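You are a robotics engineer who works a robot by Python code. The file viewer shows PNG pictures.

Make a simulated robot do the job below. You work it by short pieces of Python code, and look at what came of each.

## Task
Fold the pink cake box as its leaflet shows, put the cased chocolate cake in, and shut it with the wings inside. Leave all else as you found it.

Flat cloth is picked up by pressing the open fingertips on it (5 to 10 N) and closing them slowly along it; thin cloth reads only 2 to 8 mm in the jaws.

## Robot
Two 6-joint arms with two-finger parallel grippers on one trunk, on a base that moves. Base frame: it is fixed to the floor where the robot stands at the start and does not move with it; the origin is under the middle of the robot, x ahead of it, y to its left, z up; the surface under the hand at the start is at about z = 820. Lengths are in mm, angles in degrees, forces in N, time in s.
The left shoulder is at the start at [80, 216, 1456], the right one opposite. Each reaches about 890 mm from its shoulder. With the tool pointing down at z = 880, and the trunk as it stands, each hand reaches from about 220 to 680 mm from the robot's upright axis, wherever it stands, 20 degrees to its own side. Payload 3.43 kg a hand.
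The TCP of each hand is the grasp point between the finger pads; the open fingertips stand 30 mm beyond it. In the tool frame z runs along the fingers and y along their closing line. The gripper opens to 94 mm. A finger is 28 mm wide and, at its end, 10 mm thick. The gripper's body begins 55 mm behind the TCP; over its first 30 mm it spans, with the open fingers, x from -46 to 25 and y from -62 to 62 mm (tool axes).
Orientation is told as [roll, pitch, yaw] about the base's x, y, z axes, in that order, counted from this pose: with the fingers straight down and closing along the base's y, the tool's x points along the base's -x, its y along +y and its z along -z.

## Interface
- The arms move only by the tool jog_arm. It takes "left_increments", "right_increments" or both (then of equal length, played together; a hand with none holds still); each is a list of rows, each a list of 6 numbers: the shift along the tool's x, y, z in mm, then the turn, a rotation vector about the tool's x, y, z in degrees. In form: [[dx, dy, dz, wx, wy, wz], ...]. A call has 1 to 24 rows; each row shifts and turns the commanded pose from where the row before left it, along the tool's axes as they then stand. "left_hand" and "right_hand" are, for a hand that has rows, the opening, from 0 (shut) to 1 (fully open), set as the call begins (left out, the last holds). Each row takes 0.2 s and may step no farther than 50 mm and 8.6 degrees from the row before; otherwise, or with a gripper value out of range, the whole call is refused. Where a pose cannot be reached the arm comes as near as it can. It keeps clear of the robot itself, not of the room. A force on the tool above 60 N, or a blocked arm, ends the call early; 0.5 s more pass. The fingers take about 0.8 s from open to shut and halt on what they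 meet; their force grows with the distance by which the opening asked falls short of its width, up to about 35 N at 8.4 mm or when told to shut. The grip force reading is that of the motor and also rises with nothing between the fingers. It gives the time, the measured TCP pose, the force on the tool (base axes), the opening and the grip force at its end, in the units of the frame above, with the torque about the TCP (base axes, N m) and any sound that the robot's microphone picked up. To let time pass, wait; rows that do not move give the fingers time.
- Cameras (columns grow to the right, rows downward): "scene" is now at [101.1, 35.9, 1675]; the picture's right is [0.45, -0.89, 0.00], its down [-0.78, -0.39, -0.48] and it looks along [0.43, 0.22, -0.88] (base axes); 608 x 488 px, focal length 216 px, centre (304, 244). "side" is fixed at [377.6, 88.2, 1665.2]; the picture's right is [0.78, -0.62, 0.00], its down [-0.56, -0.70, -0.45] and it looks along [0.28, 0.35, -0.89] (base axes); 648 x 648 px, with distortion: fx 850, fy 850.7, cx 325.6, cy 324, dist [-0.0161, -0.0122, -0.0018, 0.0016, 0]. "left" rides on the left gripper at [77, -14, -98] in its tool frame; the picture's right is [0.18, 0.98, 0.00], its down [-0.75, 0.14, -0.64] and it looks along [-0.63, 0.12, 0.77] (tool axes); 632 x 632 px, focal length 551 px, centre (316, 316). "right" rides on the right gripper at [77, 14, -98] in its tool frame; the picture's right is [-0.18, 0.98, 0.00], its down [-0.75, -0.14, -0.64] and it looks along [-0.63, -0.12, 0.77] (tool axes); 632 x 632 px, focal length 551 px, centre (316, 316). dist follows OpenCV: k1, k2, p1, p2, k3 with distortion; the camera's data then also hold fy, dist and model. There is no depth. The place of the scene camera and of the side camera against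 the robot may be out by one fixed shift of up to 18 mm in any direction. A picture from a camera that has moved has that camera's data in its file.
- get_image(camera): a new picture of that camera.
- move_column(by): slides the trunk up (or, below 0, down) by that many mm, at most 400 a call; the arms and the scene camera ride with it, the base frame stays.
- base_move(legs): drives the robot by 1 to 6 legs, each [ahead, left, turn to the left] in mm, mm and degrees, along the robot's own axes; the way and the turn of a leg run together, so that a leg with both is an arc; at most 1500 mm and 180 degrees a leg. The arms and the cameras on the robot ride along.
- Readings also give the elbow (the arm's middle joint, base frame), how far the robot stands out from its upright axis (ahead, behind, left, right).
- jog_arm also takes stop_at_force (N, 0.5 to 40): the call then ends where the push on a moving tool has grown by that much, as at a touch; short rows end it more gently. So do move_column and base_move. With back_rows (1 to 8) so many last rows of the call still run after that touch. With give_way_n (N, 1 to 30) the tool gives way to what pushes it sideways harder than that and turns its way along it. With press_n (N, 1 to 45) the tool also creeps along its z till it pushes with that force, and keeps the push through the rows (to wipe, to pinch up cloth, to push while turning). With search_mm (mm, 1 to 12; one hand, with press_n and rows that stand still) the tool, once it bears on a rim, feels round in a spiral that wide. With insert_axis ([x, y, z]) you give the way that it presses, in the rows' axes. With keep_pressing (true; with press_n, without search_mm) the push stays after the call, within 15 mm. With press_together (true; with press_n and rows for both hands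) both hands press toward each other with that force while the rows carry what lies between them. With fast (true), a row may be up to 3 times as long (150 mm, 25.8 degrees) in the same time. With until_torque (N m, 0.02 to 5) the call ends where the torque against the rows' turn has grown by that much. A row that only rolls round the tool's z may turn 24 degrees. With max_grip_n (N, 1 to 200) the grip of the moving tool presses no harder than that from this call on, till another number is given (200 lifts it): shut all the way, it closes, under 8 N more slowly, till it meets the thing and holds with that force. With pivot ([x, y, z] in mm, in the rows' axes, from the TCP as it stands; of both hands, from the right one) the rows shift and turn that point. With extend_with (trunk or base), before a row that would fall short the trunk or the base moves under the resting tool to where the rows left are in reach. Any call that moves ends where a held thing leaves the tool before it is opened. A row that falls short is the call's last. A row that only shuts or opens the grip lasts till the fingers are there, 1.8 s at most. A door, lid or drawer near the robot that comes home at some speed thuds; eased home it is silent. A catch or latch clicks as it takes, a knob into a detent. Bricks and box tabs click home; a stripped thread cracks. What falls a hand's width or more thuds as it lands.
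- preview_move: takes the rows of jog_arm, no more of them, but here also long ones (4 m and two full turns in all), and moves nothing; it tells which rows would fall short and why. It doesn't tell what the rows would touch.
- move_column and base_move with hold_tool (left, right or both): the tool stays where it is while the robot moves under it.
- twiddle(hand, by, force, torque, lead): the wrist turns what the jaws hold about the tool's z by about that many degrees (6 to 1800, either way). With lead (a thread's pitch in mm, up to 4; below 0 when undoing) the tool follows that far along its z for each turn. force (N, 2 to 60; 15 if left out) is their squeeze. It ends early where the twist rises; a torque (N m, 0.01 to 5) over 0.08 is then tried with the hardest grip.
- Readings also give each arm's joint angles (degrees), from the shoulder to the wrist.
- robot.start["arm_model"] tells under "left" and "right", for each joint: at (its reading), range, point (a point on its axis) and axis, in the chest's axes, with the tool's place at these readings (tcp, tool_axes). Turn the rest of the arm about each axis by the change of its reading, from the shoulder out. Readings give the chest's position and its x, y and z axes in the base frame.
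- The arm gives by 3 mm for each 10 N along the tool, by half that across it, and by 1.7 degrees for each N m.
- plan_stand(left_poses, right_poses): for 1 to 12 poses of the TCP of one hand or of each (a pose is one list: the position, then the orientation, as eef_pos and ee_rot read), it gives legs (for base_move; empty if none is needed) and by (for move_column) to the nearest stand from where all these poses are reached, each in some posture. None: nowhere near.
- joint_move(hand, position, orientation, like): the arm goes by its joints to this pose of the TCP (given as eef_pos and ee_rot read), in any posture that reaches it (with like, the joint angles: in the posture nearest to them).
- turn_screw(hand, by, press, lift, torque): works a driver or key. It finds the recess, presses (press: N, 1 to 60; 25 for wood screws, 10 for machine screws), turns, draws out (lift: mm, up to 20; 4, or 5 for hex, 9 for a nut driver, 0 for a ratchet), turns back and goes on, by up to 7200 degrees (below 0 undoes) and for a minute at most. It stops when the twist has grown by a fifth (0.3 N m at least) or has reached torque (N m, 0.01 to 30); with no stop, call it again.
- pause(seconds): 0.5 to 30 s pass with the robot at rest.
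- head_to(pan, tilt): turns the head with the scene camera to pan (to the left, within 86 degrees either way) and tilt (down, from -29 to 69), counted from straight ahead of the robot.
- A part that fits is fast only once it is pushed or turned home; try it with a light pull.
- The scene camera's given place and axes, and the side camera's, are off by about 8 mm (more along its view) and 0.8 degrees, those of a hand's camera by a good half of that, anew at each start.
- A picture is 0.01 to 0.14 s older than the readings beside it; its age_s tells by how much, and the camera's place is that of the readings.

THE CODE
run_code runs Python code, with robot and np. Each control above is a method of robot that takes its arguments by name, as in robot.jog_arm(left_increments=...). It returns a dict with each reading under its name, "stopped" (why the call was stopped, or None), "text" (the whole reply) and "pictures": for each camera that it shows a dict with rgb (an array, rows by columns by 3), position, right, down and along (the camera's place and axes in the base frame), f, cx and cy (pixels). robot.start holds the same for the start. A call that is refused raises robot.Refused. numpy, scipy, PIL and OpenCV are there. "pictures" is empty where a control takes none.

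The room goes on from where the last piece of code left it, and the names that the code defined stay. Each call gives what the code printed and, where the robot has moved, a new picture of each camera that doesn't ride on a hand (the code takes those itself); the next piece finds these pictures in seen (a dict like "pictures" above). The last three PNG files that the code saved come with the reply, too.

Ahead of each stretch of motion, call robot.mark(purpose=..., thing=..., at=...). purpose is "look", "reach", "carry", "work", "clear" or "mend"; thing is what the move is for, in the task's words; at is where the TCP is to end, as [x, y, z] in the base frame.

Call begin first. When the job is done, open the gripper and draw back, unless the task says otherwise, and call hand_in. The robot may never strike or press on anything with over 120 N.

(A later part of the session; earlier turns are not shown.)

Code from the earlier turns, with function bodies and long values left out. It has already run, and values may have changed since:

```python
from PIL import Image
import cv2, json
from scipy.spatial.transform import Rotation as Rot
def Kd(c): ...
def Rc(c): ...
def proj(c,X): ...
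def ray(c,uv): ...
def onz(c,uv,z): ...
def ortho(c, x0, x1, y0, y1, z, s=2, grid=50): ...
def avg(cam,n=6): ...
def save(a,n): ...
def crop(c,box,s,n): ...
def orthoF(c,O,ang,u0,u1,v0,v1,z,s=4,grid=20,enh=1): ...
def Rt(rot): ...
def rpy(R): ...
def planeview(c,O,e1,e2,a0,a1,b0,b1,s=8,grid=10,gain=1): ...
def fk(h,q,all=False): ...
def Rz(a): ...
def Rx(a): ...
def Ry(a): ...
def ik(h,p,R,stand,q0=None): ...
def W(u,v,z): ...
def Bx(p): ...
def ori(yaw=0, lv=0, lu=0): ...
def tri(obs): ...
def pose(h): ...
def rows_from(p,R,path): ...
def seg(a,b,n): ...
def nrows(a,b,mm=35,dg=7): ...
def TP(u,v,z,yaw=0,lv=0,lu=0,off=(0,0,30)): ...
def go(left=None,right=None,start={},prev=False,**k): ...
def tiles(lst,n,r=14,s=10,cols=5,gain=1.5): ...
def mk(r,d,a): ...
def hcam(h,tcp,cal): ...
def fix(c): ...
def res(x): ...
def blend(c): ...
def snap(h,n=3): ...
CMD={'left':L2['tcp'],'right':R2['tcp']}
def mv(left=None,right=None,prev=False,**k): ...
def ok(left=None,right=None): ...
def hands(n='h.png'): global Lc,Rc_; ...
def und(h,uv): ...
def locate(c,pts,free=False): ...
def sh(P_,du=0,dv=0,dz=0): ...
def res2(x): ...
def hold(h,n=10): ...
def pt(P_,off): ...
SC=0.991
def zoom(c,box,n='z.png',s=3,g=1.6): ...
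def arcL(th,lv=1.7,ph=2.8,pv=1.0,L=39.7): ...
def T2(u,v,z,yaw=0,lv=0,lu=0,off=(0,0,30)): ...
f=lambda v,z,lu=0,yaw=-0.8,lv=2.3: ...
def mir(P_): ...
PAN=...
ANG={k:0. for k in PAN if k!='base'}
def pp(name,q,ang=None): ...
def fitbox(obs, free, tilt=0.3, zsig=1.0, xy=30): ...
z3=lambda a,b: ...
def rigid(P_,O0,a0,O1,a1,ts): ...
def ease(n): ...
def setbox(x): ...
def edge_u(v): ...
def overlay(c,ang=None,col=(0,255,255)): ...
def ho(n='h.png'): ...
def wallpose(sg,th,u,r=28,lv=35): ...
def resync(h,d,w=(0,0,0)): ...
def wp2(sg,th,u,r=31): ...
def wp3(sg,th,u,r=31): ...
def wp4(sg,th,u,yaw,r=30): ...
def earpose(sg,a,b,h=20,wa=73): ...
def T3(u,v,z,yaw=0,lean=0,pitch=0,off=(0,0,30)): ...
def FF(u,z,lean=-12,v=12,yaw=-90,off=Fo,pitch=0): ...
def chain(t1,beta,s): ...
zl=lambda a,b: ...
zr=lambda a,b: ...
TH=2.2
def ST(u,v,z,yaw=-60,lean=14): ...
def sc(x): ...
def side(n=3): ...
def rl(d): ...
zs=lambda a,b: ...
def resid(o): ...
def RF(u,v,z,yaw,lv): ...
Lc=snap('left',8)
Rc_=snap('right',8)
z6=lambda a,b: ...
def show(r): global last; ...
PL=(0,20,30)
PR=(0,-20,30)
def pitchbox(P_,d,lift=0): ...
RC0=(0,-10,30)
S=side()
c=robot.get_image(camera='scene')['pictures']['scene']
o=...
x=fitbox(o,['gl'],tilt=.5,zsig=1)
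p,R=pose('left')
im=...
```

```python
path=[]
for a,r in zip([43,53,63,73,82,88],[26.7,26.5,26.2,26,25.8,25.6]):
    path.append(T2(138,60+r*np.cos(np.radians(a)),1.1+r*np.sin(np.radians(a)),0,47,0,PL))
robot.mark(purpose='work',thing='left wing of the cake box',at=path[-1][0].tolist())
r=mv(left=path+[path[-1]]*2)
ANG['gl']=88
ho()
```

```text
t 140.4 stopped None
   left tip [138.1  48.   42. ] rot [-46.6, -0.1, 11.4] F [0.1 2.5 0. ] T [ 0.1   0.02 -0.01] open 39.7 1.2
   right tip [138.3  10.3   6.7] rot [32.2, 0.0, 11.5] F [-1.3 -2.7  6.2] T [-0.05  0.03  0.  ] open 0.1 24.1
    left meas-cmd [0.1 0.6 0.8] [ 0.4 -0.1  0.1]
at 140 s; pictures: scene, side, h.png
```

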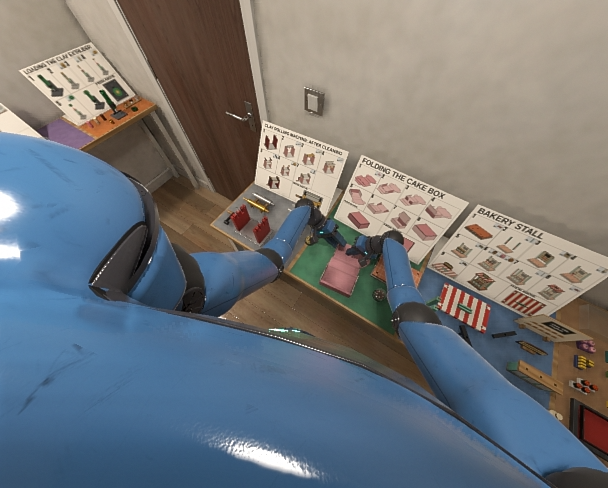

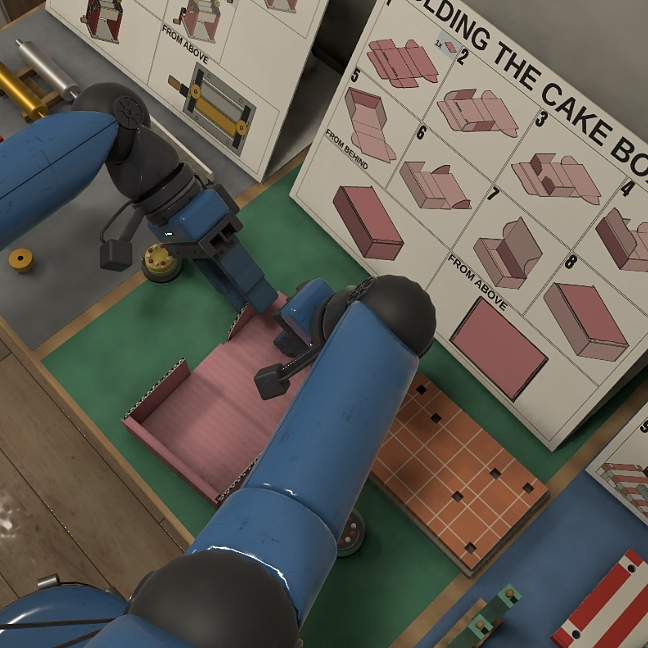

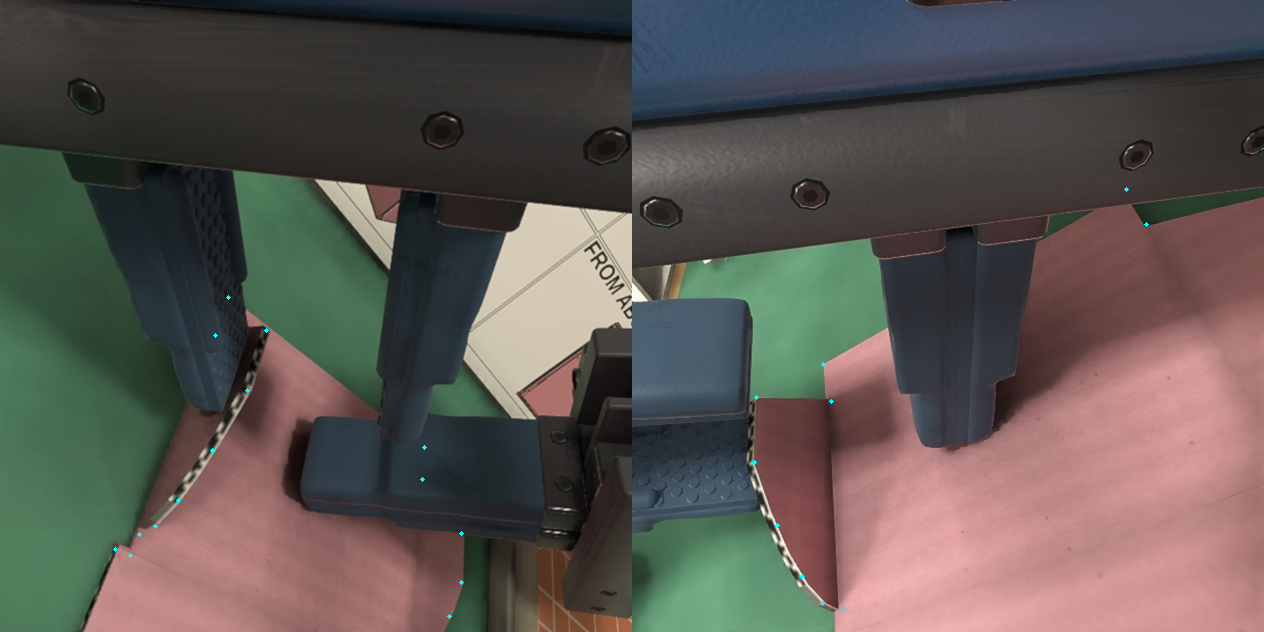

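```python
for i in range(3): r=show(robot.pause(seconds=1.0))
print(r['text'])
```

```text
t 141.4 stopped None
   left tip [138.1  48.   42. ] rot [-46.7, -0.1, 11.4] F [ 0.2  2.6 -0.2] T [ 0.11 -0.01 -0.04] open 39.7 1.0
   right tip [138.3  10.3   6.7] rot [32.2, 0.0, 11.5] F [-1.3 -2.4  6.3] T [-0.02  0.05  0.02] open 0.1 23.9
t 142.4 stopped None
   left tip [138.1  48.   42. ] rot [-46.7, -0.1, 11.4] F [ 0.   2.6 -0.1] T [ 0.1  -0.   -0.03] open 39.7 0.5
   right tip [138.3  10.3   6.8] rot [32.2, 0.0, 11.5] F [-1.4 -2.3  6. ] T [-0.01  0.03  0.03] open 0.1 24.5
t 143.4 stopped None
   left tip [138.1  48.   42. ] rot [-46.7, -0.1, 11.4] F [-0.3  2.1 -0.1] T [ 0.12  0.02 -0.06] open 39.7 0.9
   right tip [138.3  10.3   6.8] rot [32.2, 0.0, 11.5] F [-1.4 -2.5  6.2] T [-0.05  0.06 -0.01] open 0.1 24.8
clock: 143.4
left_eef_pos: [588.4, 486.3, 883.0]
left_ee_rot: [-46.7, -0.1, 11.4]
left_force: [-0.1, 2.3, 1.0]
left_mean force: [-0.73, 1.99, -0.08]
left_torque: [0.11, 0.04, -0.06]
left_opening: 39.7
left_grip_force: 0.9
left_joint angles: [5.5, 22.5, 0.0, 53.8, 47.0, -83.7, -13.1]
left_elbow: [270.0, 550.7, 1134.5]
right_eef_pos: [603.5, 412.3, 852.6]
right_ee_rot: [32.2, 0.0, 11.5]
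right_force: [-2.2, -2.1, 6.0]
right_mean force: [-0.92, -2.69, 6.17]
right_torque: [-0.06, 0.05, -0.01]
right_opening: 0.1
right_grip_force: 24.8
right_joint angles: [-16.7, 28.7, 0.0, 44.0, 33.8, -67.3, 3.6]
right_elbow: [366.9, 174.4, 1155.6]
trunk travel left (down, up): [-787.0, 53.0]
robot x, y, heading: [64.8, 274.8, 10.1]
stands out: [603.0, 405.0, 370.0, 367.0]
chest position: [62.4, 277.0, 1455.2]
chest axes: [[0.9839, 0.1785, 0.0005], [-0.1785, 0.9839, 0.0], [-0.0005, -0.0001, 1.0]]
head pan, tilt: [26.8, 61.1]
at 143 s; pictures: scene, side
```

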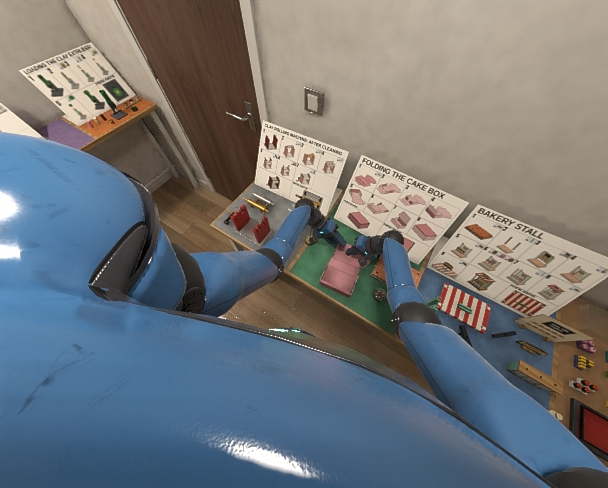

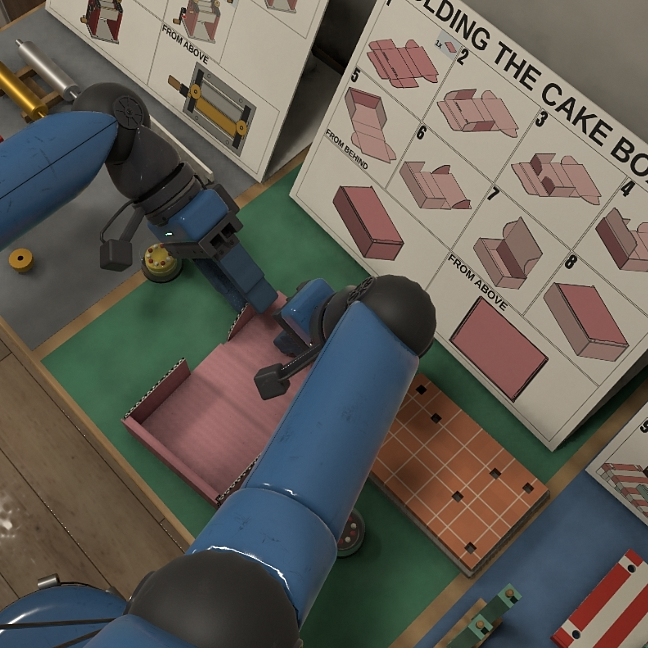

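```python
zoom(Lc,(440,500,632,632),'z.png',6,1.5)
for uv in[(528,560),(524,625),(570,565),(566,625),(538,565),(534,625)]:
    print(uv,[Bx(onz(fix(Lc),und('left',uv),820.4+z)).round(1) for z in(0,10,20)])
```

```text
(528, 560) [array([ 162.6, -158.7,    0. ]), array([ 155.2, -138.6,   10. ]), array([ 147.8, -118.4,   20. ])]
(524, 625) [array([ 129.5, -150.7,    0. ]), array([ 124.4, -131.1,   10. ]), array([ 119.3, -111.5,   20. ])]
(570, 565) [array([ 177.3, -210.7,    0. ]), array([ 168.8, -187. ,   10. ]), array([ 160.4, -163.2,   20. ])]
(566, 625) [array([ 141.9, -197.5,    0. ]), array([ 135.9, -174.7,   10. ]), array([ 129.9, -151.9,   20. ])]
(538, 565) [array([ 163.8, -169.8,    0. ]), array([ 156.3, -148.9,   10. ]), array([ 148.7, -128. ,   20. ])]
(534, 625) [array([ 132.2, -160.9,    0. ]), array([ 126.9, -140.7,   10. ]), array([ 121.6, -120.4,   20. ])]
at 143 s; pictures: z.png
```

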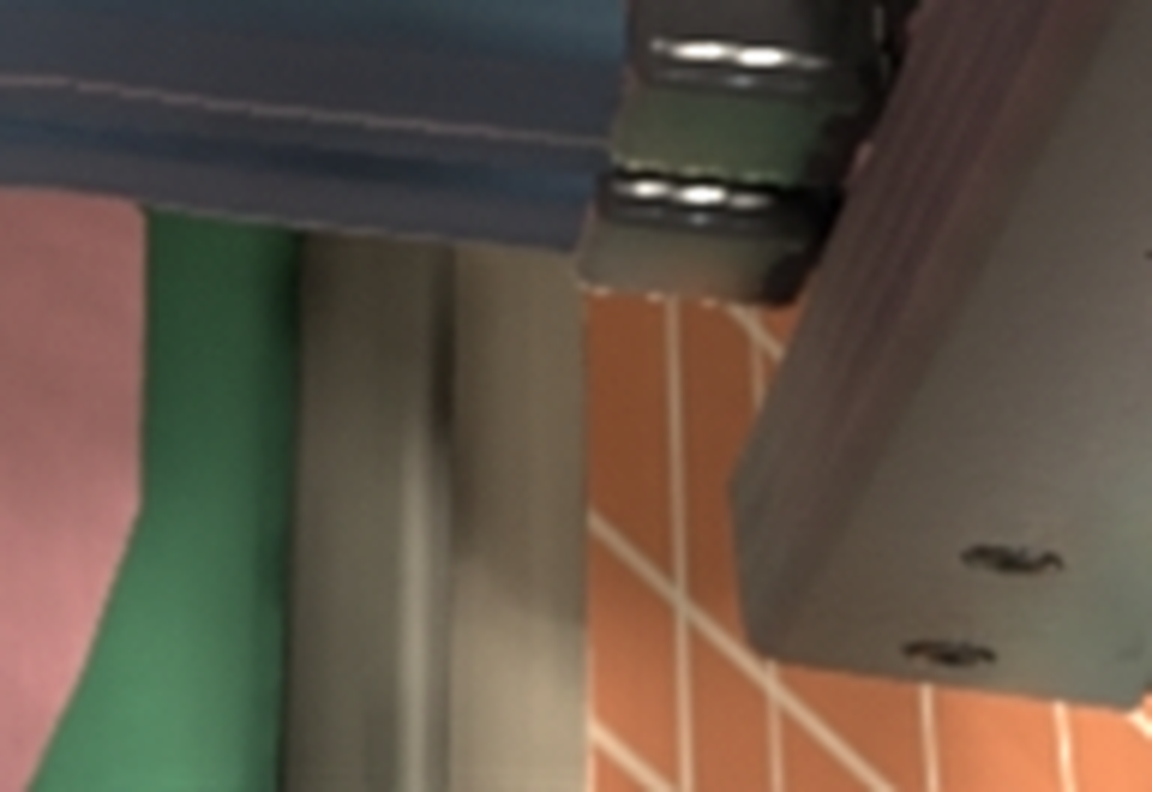

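```python
for uv in[(490,540),(487,630)]: print(Bx(onz(fix(Lc),und('left',uv),820.4)).round(1))
for uv in[(538,550),(538,630)]: print([Bx(onz(fix(Lc),und('left',uv),820.4+z)).round(1) for z in(16,20,24)])
# finger profile from left cam: back edge of the left finger on the plane tool x=+14
c=fix(Lc);p,R=pose('left')
for uv in[(196,411),(186,400),(160,343),(141,333),(86,185),(222,410),(63,155),(70,180)]:
    d=R.T@ray(c,und('left',uv));o_=R.T@(c['position']-p);print(uv,(o_+d*(14-o_[0])/d[0]).round(1))
```

```text
[ 159.3 -120.4    0. ]
[ 118.5 -116.5    0. ]
[array([ 159.2, -137.4,   16. ]), array([ 155.9, -129. ,   20. ]), array([ 152.7, -120.6,   24. ])]
[array([ 122.7, -132. ,   16. ]), array([ 120.6, -123.7,   20. ]), array([ 118.5, -115.5,   24. ])]
(196, 411) [14.  27.7 31.3]
(186, 400) [14.  29.5 26.2]
(160, 343) [14.  30.9  1.8]
(141, 333) [14.  34.8 -1. ]
(86, 185) [ 14.   33.9 -41.5]
(222, 410) [14.  20.1 28.5]
(63, 155) [ 14.   35.8 -47. ]
(70, 180) [ 14.   36.5 -42.1]
at 143 s; pictures: none, as the robot has not moved
```

```python
path=[]
for a,r_,l in zip([80,66,51,37,26],[25.6,25.5,25.2,25,25],[46,44.5,43,41.5,40]):
    path.append(T2(138,60+r_*np.cos(np.radians(a)),1.1+r_*np.sin(np.radians(a)),0,l,0,PL))
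print([pt(P_,(0,55,-57)).round(0) for P_ in path])
robot.mark(purpose='reach',thing='left wing of the cake box',at=path[-1][0].tolist())
r=mv(left=path+[path[-1]]*2)
ANG['gl']=42
ho()
```

```text
[array([138., 151.,  62.]), array([138., 156.,  62.]), array([138., 161.,  60.]), array([138., 164.,  58.]), array([138., 165.,  56.])]
t 144.9 stopped None
   left tip [137.6  66.5  25.4] rot [-39.9, -0.1, 11.3] F [ 0.  -0.6 -0.5] T [0.02 0.02 0.04] open 39.7 0.1
   right tip [138.3  10.3   6.8] rot [32.3, 0.0, 11.5] F [-1.5 -1.8  6. ] T [0.01 0.03 0.04] open 0.1 24.4
    left meas-cmd [-0.4 -0.7  0.5] [ 0.1 -0.1 -0. ]
at 145 s; pictures: scene, side, h.png
```

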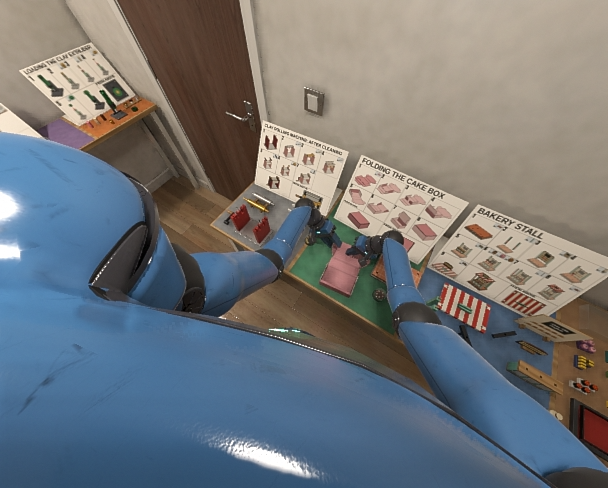

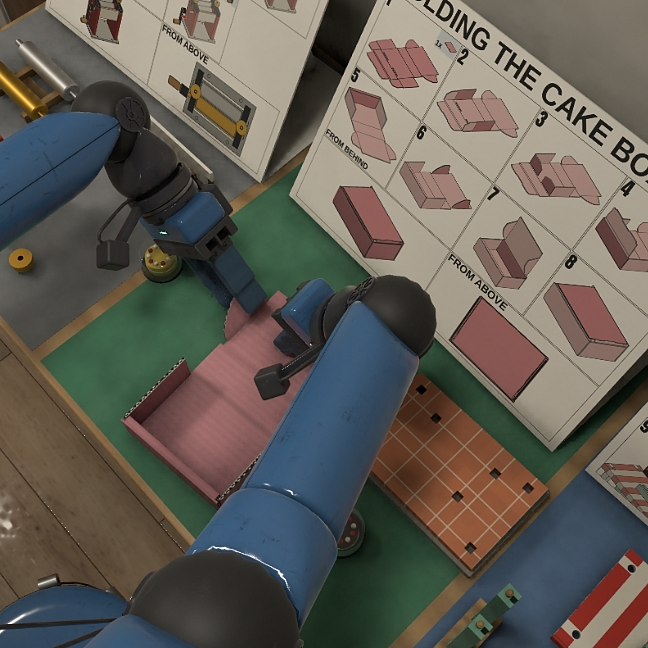

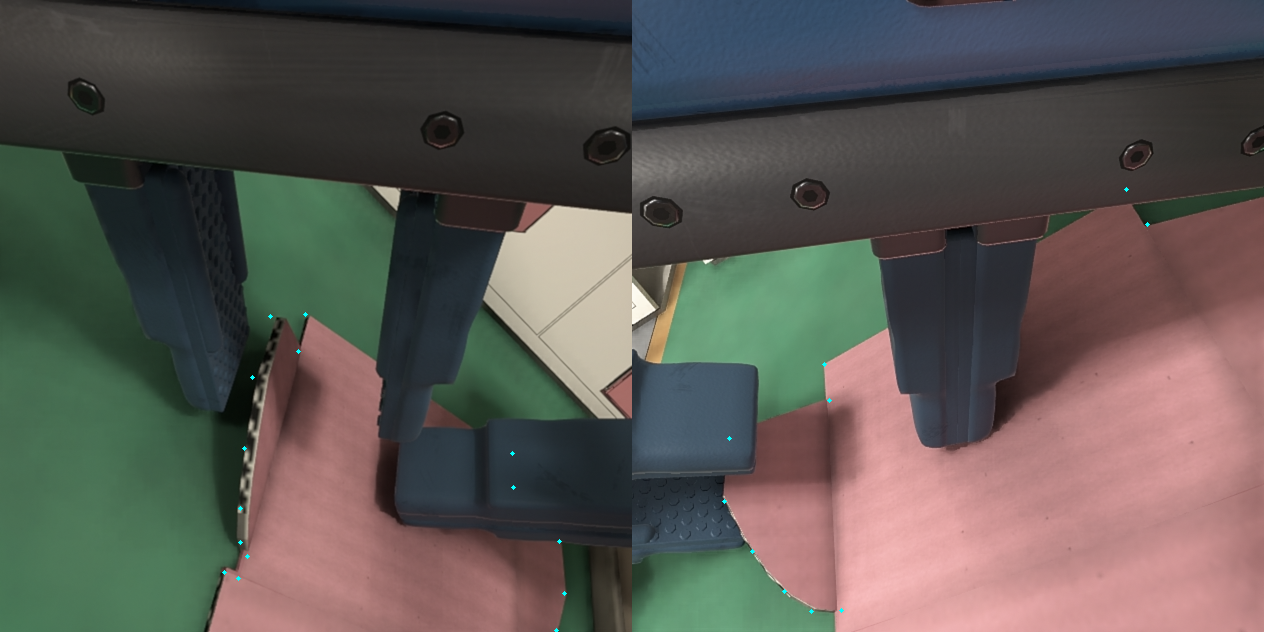

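```python
def wingpinch(th,r=22,sg=1,u=138): return T2(u,sg*(60+r*np.cos(np.radians(th))),1.1+r*np.sin(np.radians(th)),0,sg*(90-th),0)
G=wingpinch(49.5)
robot.mark(purpose='reach',thing='left wing of the cake box',at=G[0].tolist())
r=mv(left=[CMD['left']]+seg(CMD['left'],G,3)+[G]*2,left_hand=0,max_grip_n=15)
assert r['left_opening']<4
# right leaves, left lifts
R1=T2(138,-25,30,0,-35,0,PR);R2=T2(138,-65,48,0,-40,0,PR);R3=T2(136,-96,50,0,-44,0,PR);R4=T2(135,-104,46,0,-45,0,PR)
rp=[sh(CMD['right'],0,-1,9),R1,R2,R3,R4,R4,R4,R4]
lp=[G,G]+[pitchbox(wingpinch(49.5-6*t),12.5*t) for t in(0.08,0.27,0.52,0.76,0.93,1)]
print([pt(P_,(0,55,-57)).round(0) for P_ in lp])
if ok(lp,rp):
    robot.mark(purpose='reach',thing='right wing of the cake box',at=R4[0].tolist())
    r=mv(left=lp,right=rp,right_hand=40/94)
ANG['gl']=45
hands()
```

```text
t 148.3 stopped None
   left tip [137.9  74.1  20.1] rot [-40.3, -0.2, 11.1] F [-2.2  3.1  5.3] T [-0.05 -0.02  0.06] open 2.3 14.7
   right tip [138.6   9.1   7.9] rot [32.1, -0.1, 11.5] F [ 1.1 -3.7  5.1] T [-0.06 -0.03  0.02] open 0.1 24.3
    left meas-cmd [-0.1 -0.3  2.4] [ 0.2 -0.2 -0.2]
[array([138., 173.,  48.]), array([138., 173.,  48.]), array([137., 173.,  51.]), array([135., 174.,  56.]), array([132., 175.,  63.]), array([129., 176.,  69.]), array([127., 177.,  74.]), array([126., 177.,  75.])]
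PREVIEW every row is in reach
t 150.4 stopped None
   left tip [130.9  75.8  56.8] rot [-46.3, -12.7, 11.1] F [-0.2 -0.1  0.1] T [ 0.01 -0.01 -0.01] open 2.3 15.0
   right tip [136.6 -88.9  57.2] rot [45.0, 0.0, 11.5] F [-1.5 -0.6  1.6] T [-0.02  0.    0.  ] open 40.1 0.0
    left meas-cmd [ 0.8 -0.2  0.9] [ 0.2 -0.2 -0.2]
    right meas-cmd [ 1.6  1.  -3. ] [-0.   0.   0.2]
at 150 s; pictures: scene, side, h.png
```

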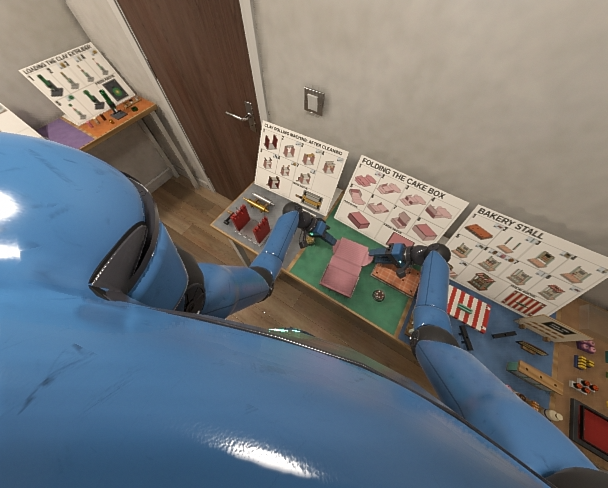

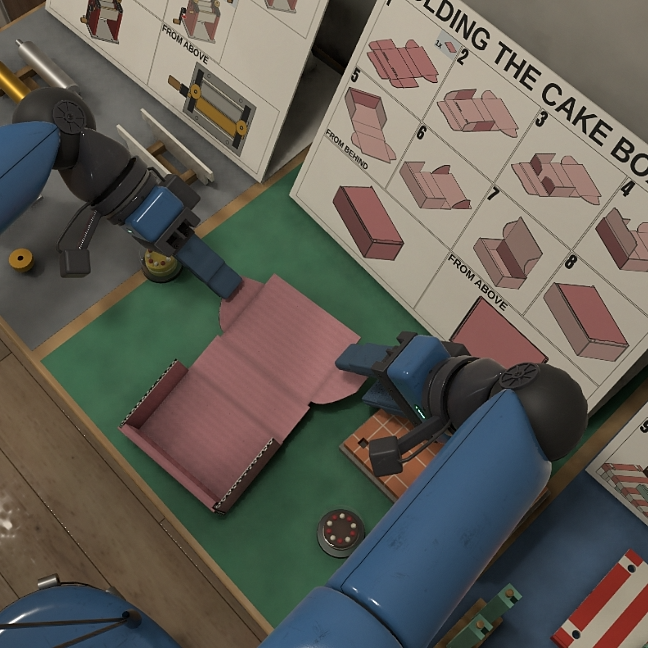

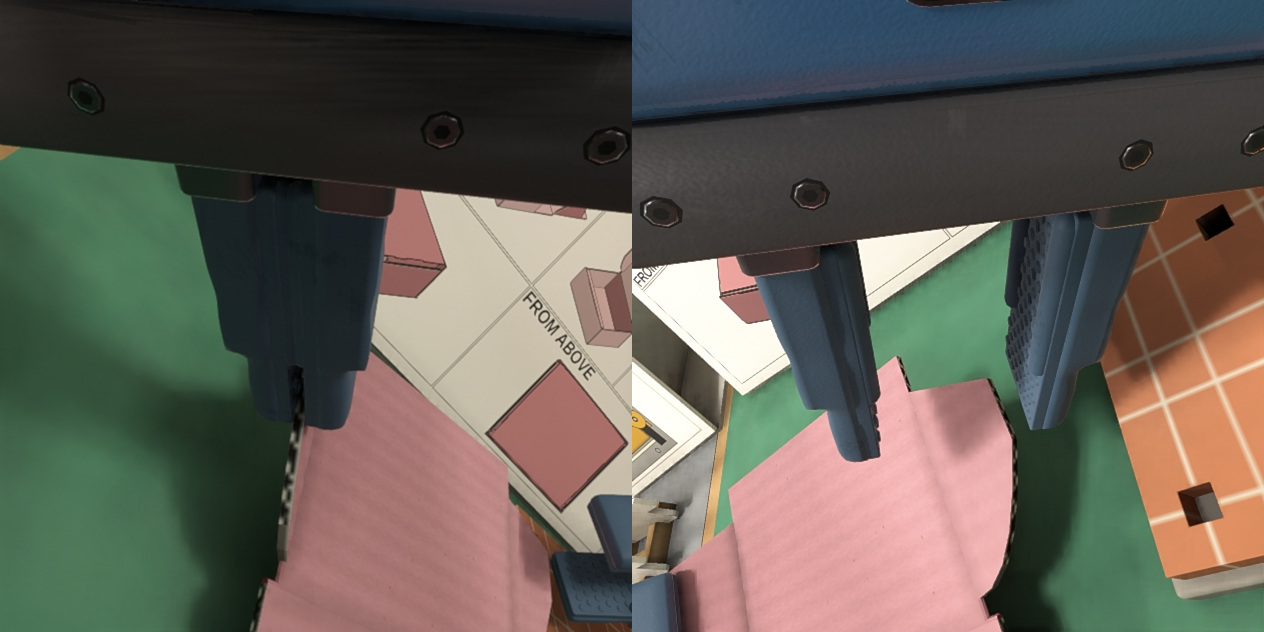

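```python
S=side()
o=[(Lc,'lid',(181,-60.5),(506,463)),(Lc,'back',(91,65),(267,578)),(Lc,'lid',(165,-60.5),(509,503)),
(Rc_,'lid',(181,60.5),(729,490)),(Rc_,'lid',(165,60.5),(734,523)),(Rc_,'lid',(181,-60.5),(896,357)),(Rc_,'lid',(165,-60.5),(908,391)),(Rc_,'gr',(153,-92.5),(989,379)),(Rc_,'gr',(132,-92.5),(1010,433)),(Rc_,'lid',(97,-60.5),(982,597)),
(S,'lid',(181,60.5),(275,275)),(S,'wl',(43,105,1.1),(176,360)),(S,'wr',(43,-105,1.1),(273,438))]
x=fitbox(o,[],tilt=50,zsig=50)
Rb=Rz(x[3])@Rx(x[4])@Ry(x[5])
for n,q in[('gr',(153,-92.5,0)),('gr',(132,-92.5,0)),('gr',(116,-84,0)),('base',(-45.5,65,0)),('base',(-45.5,-65,0))]: print(q,(x[:3]+Rb@pp(n,q)).round(1))
print(pt(pose('right'),PR))
```

```text
pose [ -1.03  -0.9    9.69  -0.5   -0.06 -11.83] {} rms 2.31
(153, -92.5, 0) [146.6 -93.8  40.9]
(132, -92.5, 0) [126.2 -93.7  36.6]
(116, -84, 0) [110.7 -85.1  33.3]
(-45.5, 65, 0) [-44.6  63.9   0.4]
(-45.5, -65, 0) [-45.7 -64.9   0.5]
[ 136.60218683 -103.04152335   43.04466094]
at 150 s; pictures: none, as the robot has not moved
```

```python
CMD['right']=pose('right')
A=np.array([-45,64,0.]);Cn=np.array([127,-93.7,31.7])
ax=(Cn-A)/np.linalg.norm(Cn-A)
def boxT(t):
    # box-frame transform of present box: first un-pitch by 1.6 deg, then turn about A-Cn
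    H=np.array([-47,0,0.]);R1_=Ry(1.6);Q=Rot.from_rotvec(-ax*np.radians(t)).as_matrix()
    return lambda X:A+Q@(H+R1_@(X-H)-A),Q@R1_
for t in(0,10,14,15,16):
    f,Q=boxT(t);print(t,[f(x[:3]+Rb@pp(n,q)).round(1) for n,q in[('lid',(181,60.5,0)),('back',(91,65,0)),('gr',(132,-92.5,0)),('gr',(153,-92.5,0)),('lid',(139,60.5,1.1))]])
```

```text
0 [array([176.3,  57.5,  40.2]), array([88.5, 62.8, 24.3]), array([127.1, -93.7,  31.7]), array([147.6, -93.8,  35.4]), array([135.1,  57.9,  33.9])]
10 [array([179.3,  55.8,  15. ]), array([90.4, 61.7,  8.8]), array([127.2, -93.7,  31.7]), array([147.9, -94. ,  33. ]), array([137.7,  56.7,  13.5])]
14 [array([179.7,  54.2,   5. ]), array([90.7, 60.7,  2.6]), array([127.2, -93.7,  31.7]), array([148. , -94.2,  32.1]), array([138.1,  55.4,   5.3])]
15 [array([179.7,  53.7,   2.5]), array([90.7, 60.4,  1.1]), array([127.2, -93.7,  31.7]), array([148. , -94.2,  31.8]), array([138.1,  55. ,   3.3])]
16 [array([179.7,  53.2,  -0. ]), array([90.7, 60.1, -0.5]), array([127.2, -93.7,  31.7]), array([148. , -94.2,  31.6]), array([138.1,  54.6,   1.3])]
at 150 s; pictures: none, as the robot has not moved
```

```python
Ra=T2(137,-97,35,0,-45,0,PR);Rb_=T2(137,-86,24,0,-45,0,PR)
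L0=CMD['left'];L1=T2(138,71,20.7,-1.2,40,0)
ls=seg(L0,L1,20)
lp=[L0]*3+[ls[i] for i in(1,5,11,16,19)]
rp=[Ra]+seg(Ra,Rb_,2)+[Rb_]*5
print([pt(P_,(0,55,-57)).round(0) for P_ in lp])
if ok(lp,rp):
    robot.mark(purpose='work',thing='right wing of the cake box',at=Rb_[0].tolist())
    r=mv(left=lp,right=rp)
hands()
```

```text
[array([126., 177.,  75.]), array([126., 177.,  75.]), array([126., 177.,  75.]), array([127., 176.,  73.]), array([130., 175.,  68.]), array([134., 172.,  61.]), array([137., 170.,  56.]), array([139., 169.,  52.])]
PREVIEW every row is in reach
t 152.2 stopped None
   left tip [138.1  70.2  22.7] rot [-40.0, -0.8, 10.3] F [ 0.1 -0.7  0. ] T [-0.01  0.01  0.01] open 2.3 15.1
   right tip [136.8 -71.9  40.4] rot [45.0, -0.1, 11.5] F [ 0.2 -0.   0.1] T [ 0.   -0.04  0.01] open 40.1 0.1
    left meas-cmd [ 0.1 -0.8  2. ] [-0.  -0.  -0.1]
    right meas-cmd [-0.1 -0.1  2.2] [ 0.  -0.1  0.2]
at 152 s; pictures: scene, side, h.png
```

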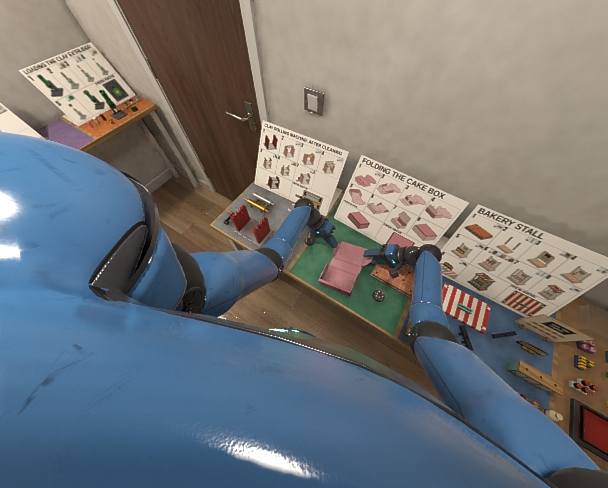

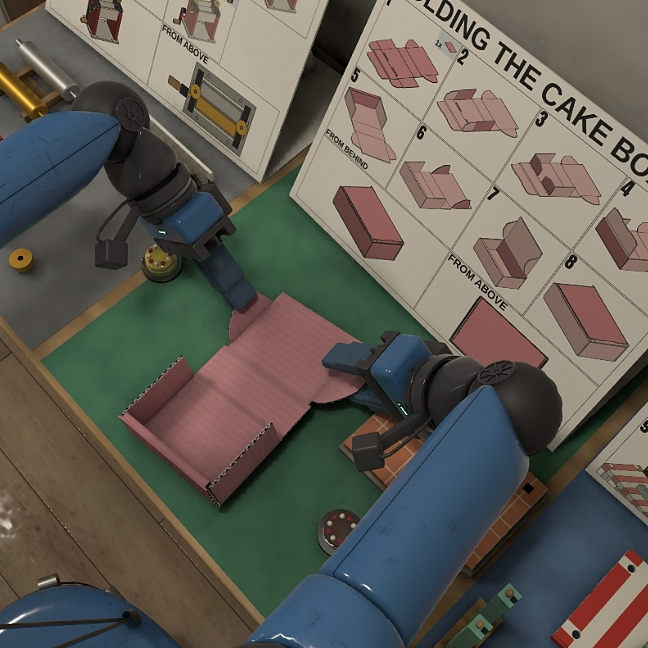

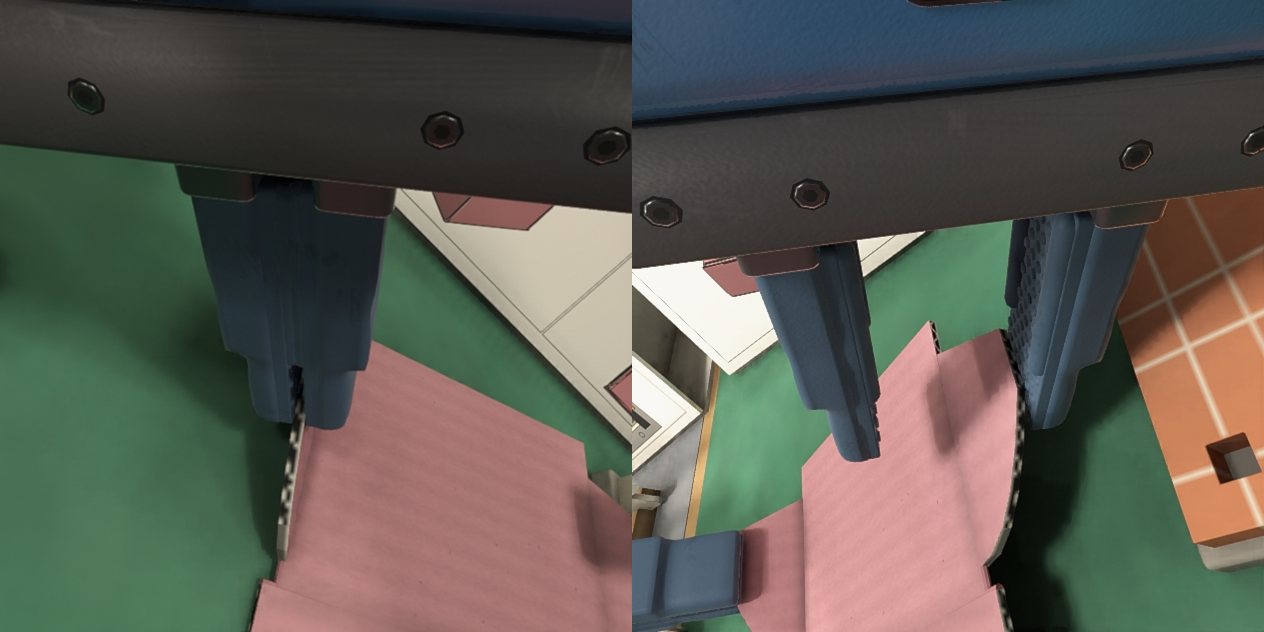

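```python
LC0=(0,10,30)
L0=CMD['left'];La=sh(L0,0,10,15)
robot.mark(purpose='clear',thing='left wing of the cake box',at=La[0].tolist())
r=mv(left=[L0,L0,sh(L0,0,2,2),La],left_hand=22/94,max_grip_n=200)
lp=[T2(138,72,42,0,38,0,LC0),T2(138,40,45,0,35,0,LC0),T2(138,10,36,0,33,0,LC0),T2(138,-3,20,0,32,0,LC0)]
robot.mark(purpose='reach',thing='lid of the cake box',at=lp[-1][0].tolist())
r=mv(left=lp,left_hand=0)
hands()
```

```text
t 153.9 stopped None
   left tip [138.7  80.7  36.8] rot [-40.0, -0.9, 10.3] F [-0.3  0.9  0.1] T [ 0.01 -0.02 -0.01] open 22.2 0.1
   right tip [136.3 -71.7  40.5] rot [45.0, 0.0, 11.5] F [-0.7 -0.1  0.1] T [ 0.02 -0.   -0.02] open 40.1 0.0
    left meas-cmd [ 0.7 -0.3  1.1] [-0.  -0.1 -0.1]
t 155.2 stopped None
   left tip [136.8 -11.   26. ] rot [-31.8, -0.4, 11.2] F [-0.3  0.3 -0.6] T [-0.03 -0.05 -0.04] open 0.0 26.1
   right tip [136.6 -71.8  40.4] rot [45.0, 0.0, 11.5] F [ 0.  -0.4  0.8] T [-0.01  0.    0.02] open 40.1 0.1
    left meas-cmd [-1.3  0.4  0.8] [ 0.2 -0.4 -0.1]
at 155 s; pictures: scene, side, h.png
```

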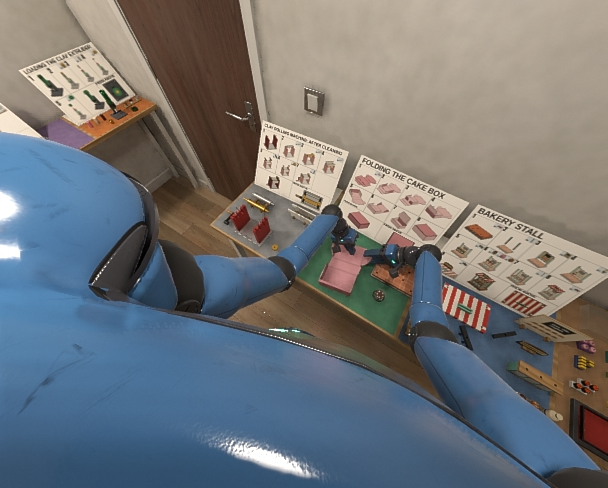

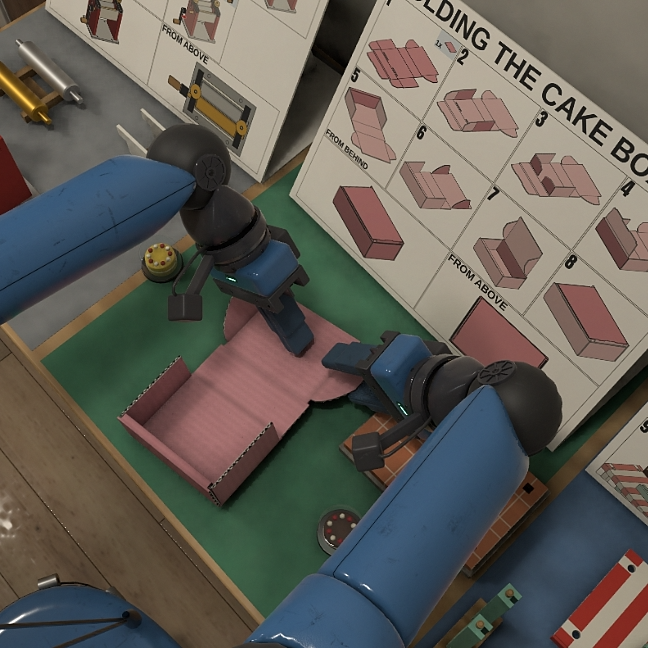

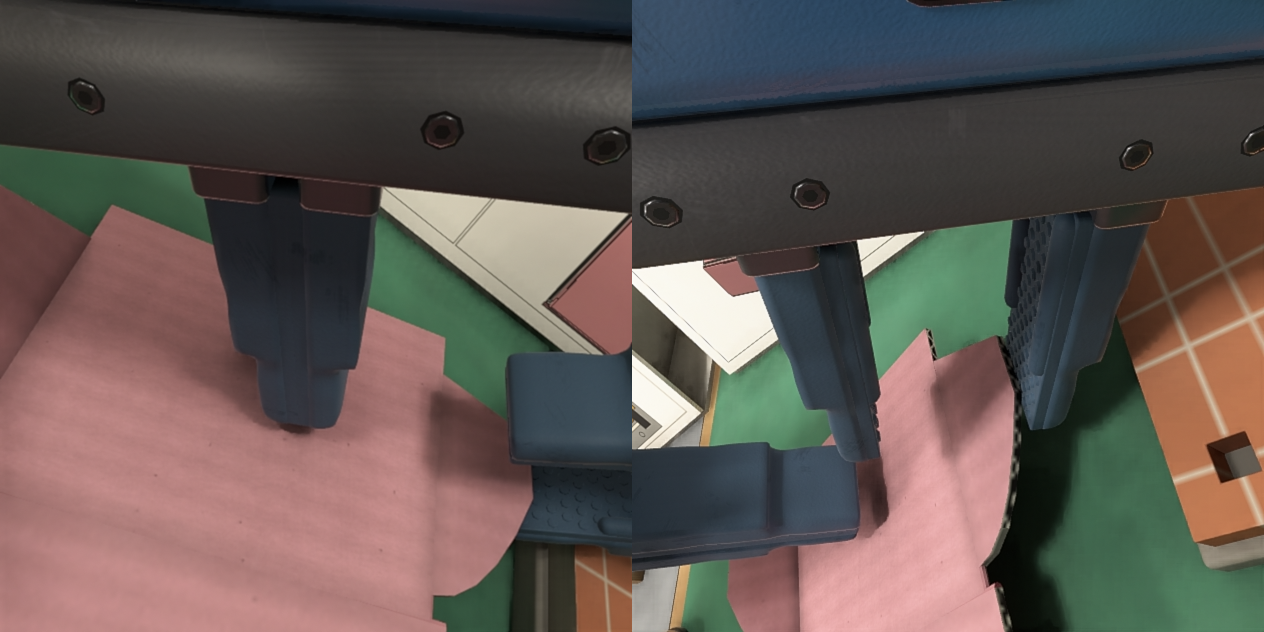

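```python
S=side()
o=[(Lc,'lid',(181,-60.5),(445,337)),(Lc,'lid',(181,60.5),(111,205)),(Lc,'lid',(165,-60.5),(444,375)),(Lc,'lid',(165,60.5),(90,237)),(Lc,'lid',(97,-60.5),(434,596)),
(Rc_,'lid',(181,-60.5),(926,330)),(Rc_,'lid',(165,-60.5),(933,361)),(Rc_,'gr',(153,-92.5),(997,337)),(Rc_,'lid',(97,-60.5),(982,567)),
(S,'wl',(43,105,1.1),(179,356)),(S,'wr',(43,-105,1.1),(272,422))]
x=fitbox(o,[],tilt=50,zsig=50)
Rb=Rz(x[3])@Rx(x[4])@Ry(x[5])
for n,q in[('gr',(153,-92.5,0)),('gr',(132,-92.5,0)),('lid',(139,60.5,0)),('base',(-45.5,65,0)),('base',(-45.5,-65,0))]: print(q,(x[:3]+Rb@pp(n,q)).round(1))
print(pt(pose('right'),PR))
```

```text
pose [ -0.37   0.85   9.87  -0.86 -12.16  -1.  ] {} rms 1.8
(153, -92.5, 0) [149.9 -90.5  31.8]
(132, -92.5, 0) [129.1 -90.2  31.4]
(139, 60.5, 0) [138.2  57.9  -0.4]
(-45.5, 65, 0) [-44.5  64.3  -4.5]
(-45.5, -65, 0) [-46.4 -61.6  22.7]
[136.66564022 -85.92060124  26.24466094]
at 155 s; pictures: none, as the robot has not moved
```

```python
lp=[T2(138.5,v_,z_,0,32,0,LC0) for v_,z_ in[(-3,13),(-3.3,9),(-3.7,5.5),(-4,2.2),(-4.3,-1),(-4.3,-1.6),(-4.3,-1.6),(-4.3,-1.6),(-4.3,-1.6),(-4.3,-1.6),(-4.3,-1.6)]]
pts=[(-85.8,24.5),(-85.5,24.8),(-83.7,24.2),(-80.5,23.2),(-75.8,22)]+[(-62.1-25.3*np.cos(np.radians(a)),1.1+25.3*np.sin(np.radians(a))) for a in(66,76,85,90,90,90)]
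rp=[T2(137,v_,z_,-0.8*min(1,i/4),-45,0,PR) for i,(v_,z_) in enumerate(pts)]
if ok(lp,rp):
    robot.mark(purpose='work',thing='right wing of the cake box',at=rp[-1][0].tolist())
    r=mv(left=lp,right=rp)
ANG['gr']=88;ANG['gl']=48
ho()
```

```text
PREVIEW every row is in reach
t 157.5 stopped None
   left tip [139.3 -11.8   6.1] rot [-31.8, -0.4, 11.1] F [-0.2  2.   5.9] T [0.04 0.02 0.02] open 0.0 26.5
   right tip [136.2 -49.8  43.4] rot [45.0, 0.7, 11.0] F [ 0.3 -2.2 -0.2] T [-0.1   0.    0.06] open 40.1 1.3
    left meas-cmd [0.7 0.9 2.5] [ 0.2 -0.4 -0.2]
    right meas-cmd [-1.  -1.8  2.8] [0.  0.1 0.2]
at 158 s; pictures: scene, side, h.png
```

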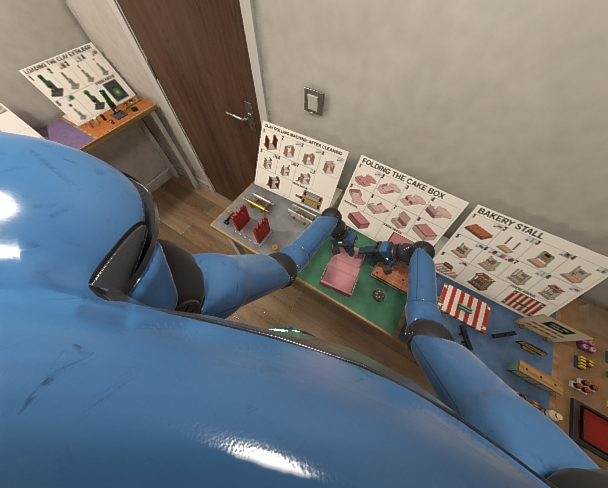

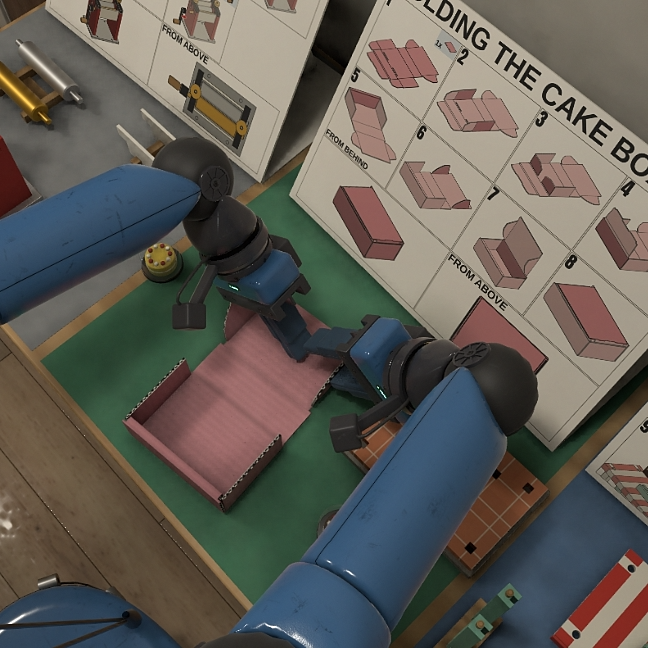

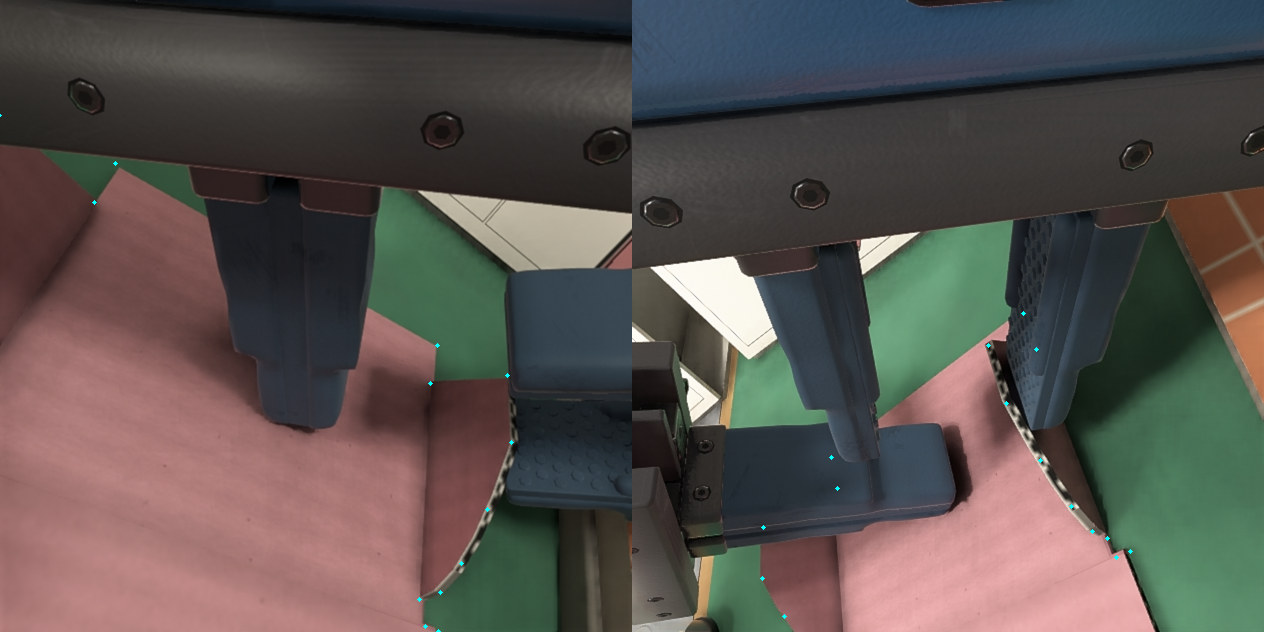

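```python
rp=[T2(137,-60-r_*np.cos(np.radians(a)),1.1+r_*np.sin(np.radians(a)),-.5,l,0,PR) for a,r_,l in[(76,26,-44),(58,27,-42),(41,30,-40),(38,40,-38)]]
robot.mark(purpose='clear',thing='right wing of the cake box',at=rp[-1][0].tolist())
r=mv(right=rp)
def bez(P0,ctrl,P1,n,e=True):
    # quadratic/cubic curve for the tip centre; ctrl are box-frame points
    o_=np.array([0,0,30.]);pts=[P0[0]+P0[1]@o_]+[W(*c_) for c_ in ctrl]+[P1[0]+P1[1]@o_]
    rv=Rot.from_matrix(P0[1].T@P1[1]).as_rotvec();out=[]
    for t in np.arange(1,n+1)/n:
        s=(0.5*t+0.5*(3*t*t-2*t**3)) if e else t
        q=[p_.copy() for p_ in pts]
        while len(q)>1: q=[a+(b-a)*s for a,b in zip(q,q[1:])]
        R_=P0[1]@Rot.from_rotvec(rv*t).as_matrix();out.append((q[0]-R_@o_,R_))
    return out
Rp=T2(14.6,-168,55,0,0,0)
rp=bez(CMD['right'],[(125,-105,85),(30,-168,90)],Rp,8)
Lp=wingpinch(49,r=42)
lp=bez(CMD['left'],[(138,-10,60),(138,85,70)],Lp,8)
print([pt(P_,(0,22,30)).round(0) for P_ in lp])
if ok(lp,rp):
    robot.mark(purpose='reach',thing='cased chocolate cake',at=Rp[0].tolist())
    r=mv(left=lp,right=rp,right_hand=70/94,left_hand=20/94)
ANG['gr']=45
ho()
```

```text
t 158.8 stopped None
   left tip [139.3 -11.9   6.2] rot [-32.0, -0.3, 11.2] F [0.4 2.1 5.2] T [-0.01  0.01  0.03] open 0.0 26.1
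   right tip [135.8 -77.1  41.9] rot [38.0, 0.2, 11.1] F [ 0.9  0.9 -0.7] T [-0.01 -0.02  0.02] open 40.2 0.0
    right meas-cmd [-1.4 -1.3  3.8] [ 0.  -0.1  0.2]
[array([138.,   8.,   5.]), array([138.,  17.,  20.]), array([138.,  33.,  33.]), array([138.,  55.,  40.]), array([138.,  77.,  41.]), array([138.,  93.,  36.]), array([138., 102.,  27.]), array([138., 104.,  18.])]
PREVIEW every row is in reach
t 160.7 stopped None
   left tip [139.1  88.4  34.6] rot [-41.0, -0.2, 11.2] F [-1.2  0.2 -0.1] T [-0.   -0.02 -0.02] open 20.1 0.1
   right tip [  12.6 -168.9   57.3] rot [0.1, 0.2, 11.2] F [0.8 0.  0.4] T [ 0.01 -0.    0.  ] open 70.1 0.0
    left meas-cmd [1.  0.8 1.8] [-0.  -0.2 -0.1]
    right meas-cmd [-1.9 -0.9  2.3] [ 0.1  0.2 -0.1]
at 161 s; pictures: scene, side, h.png
```

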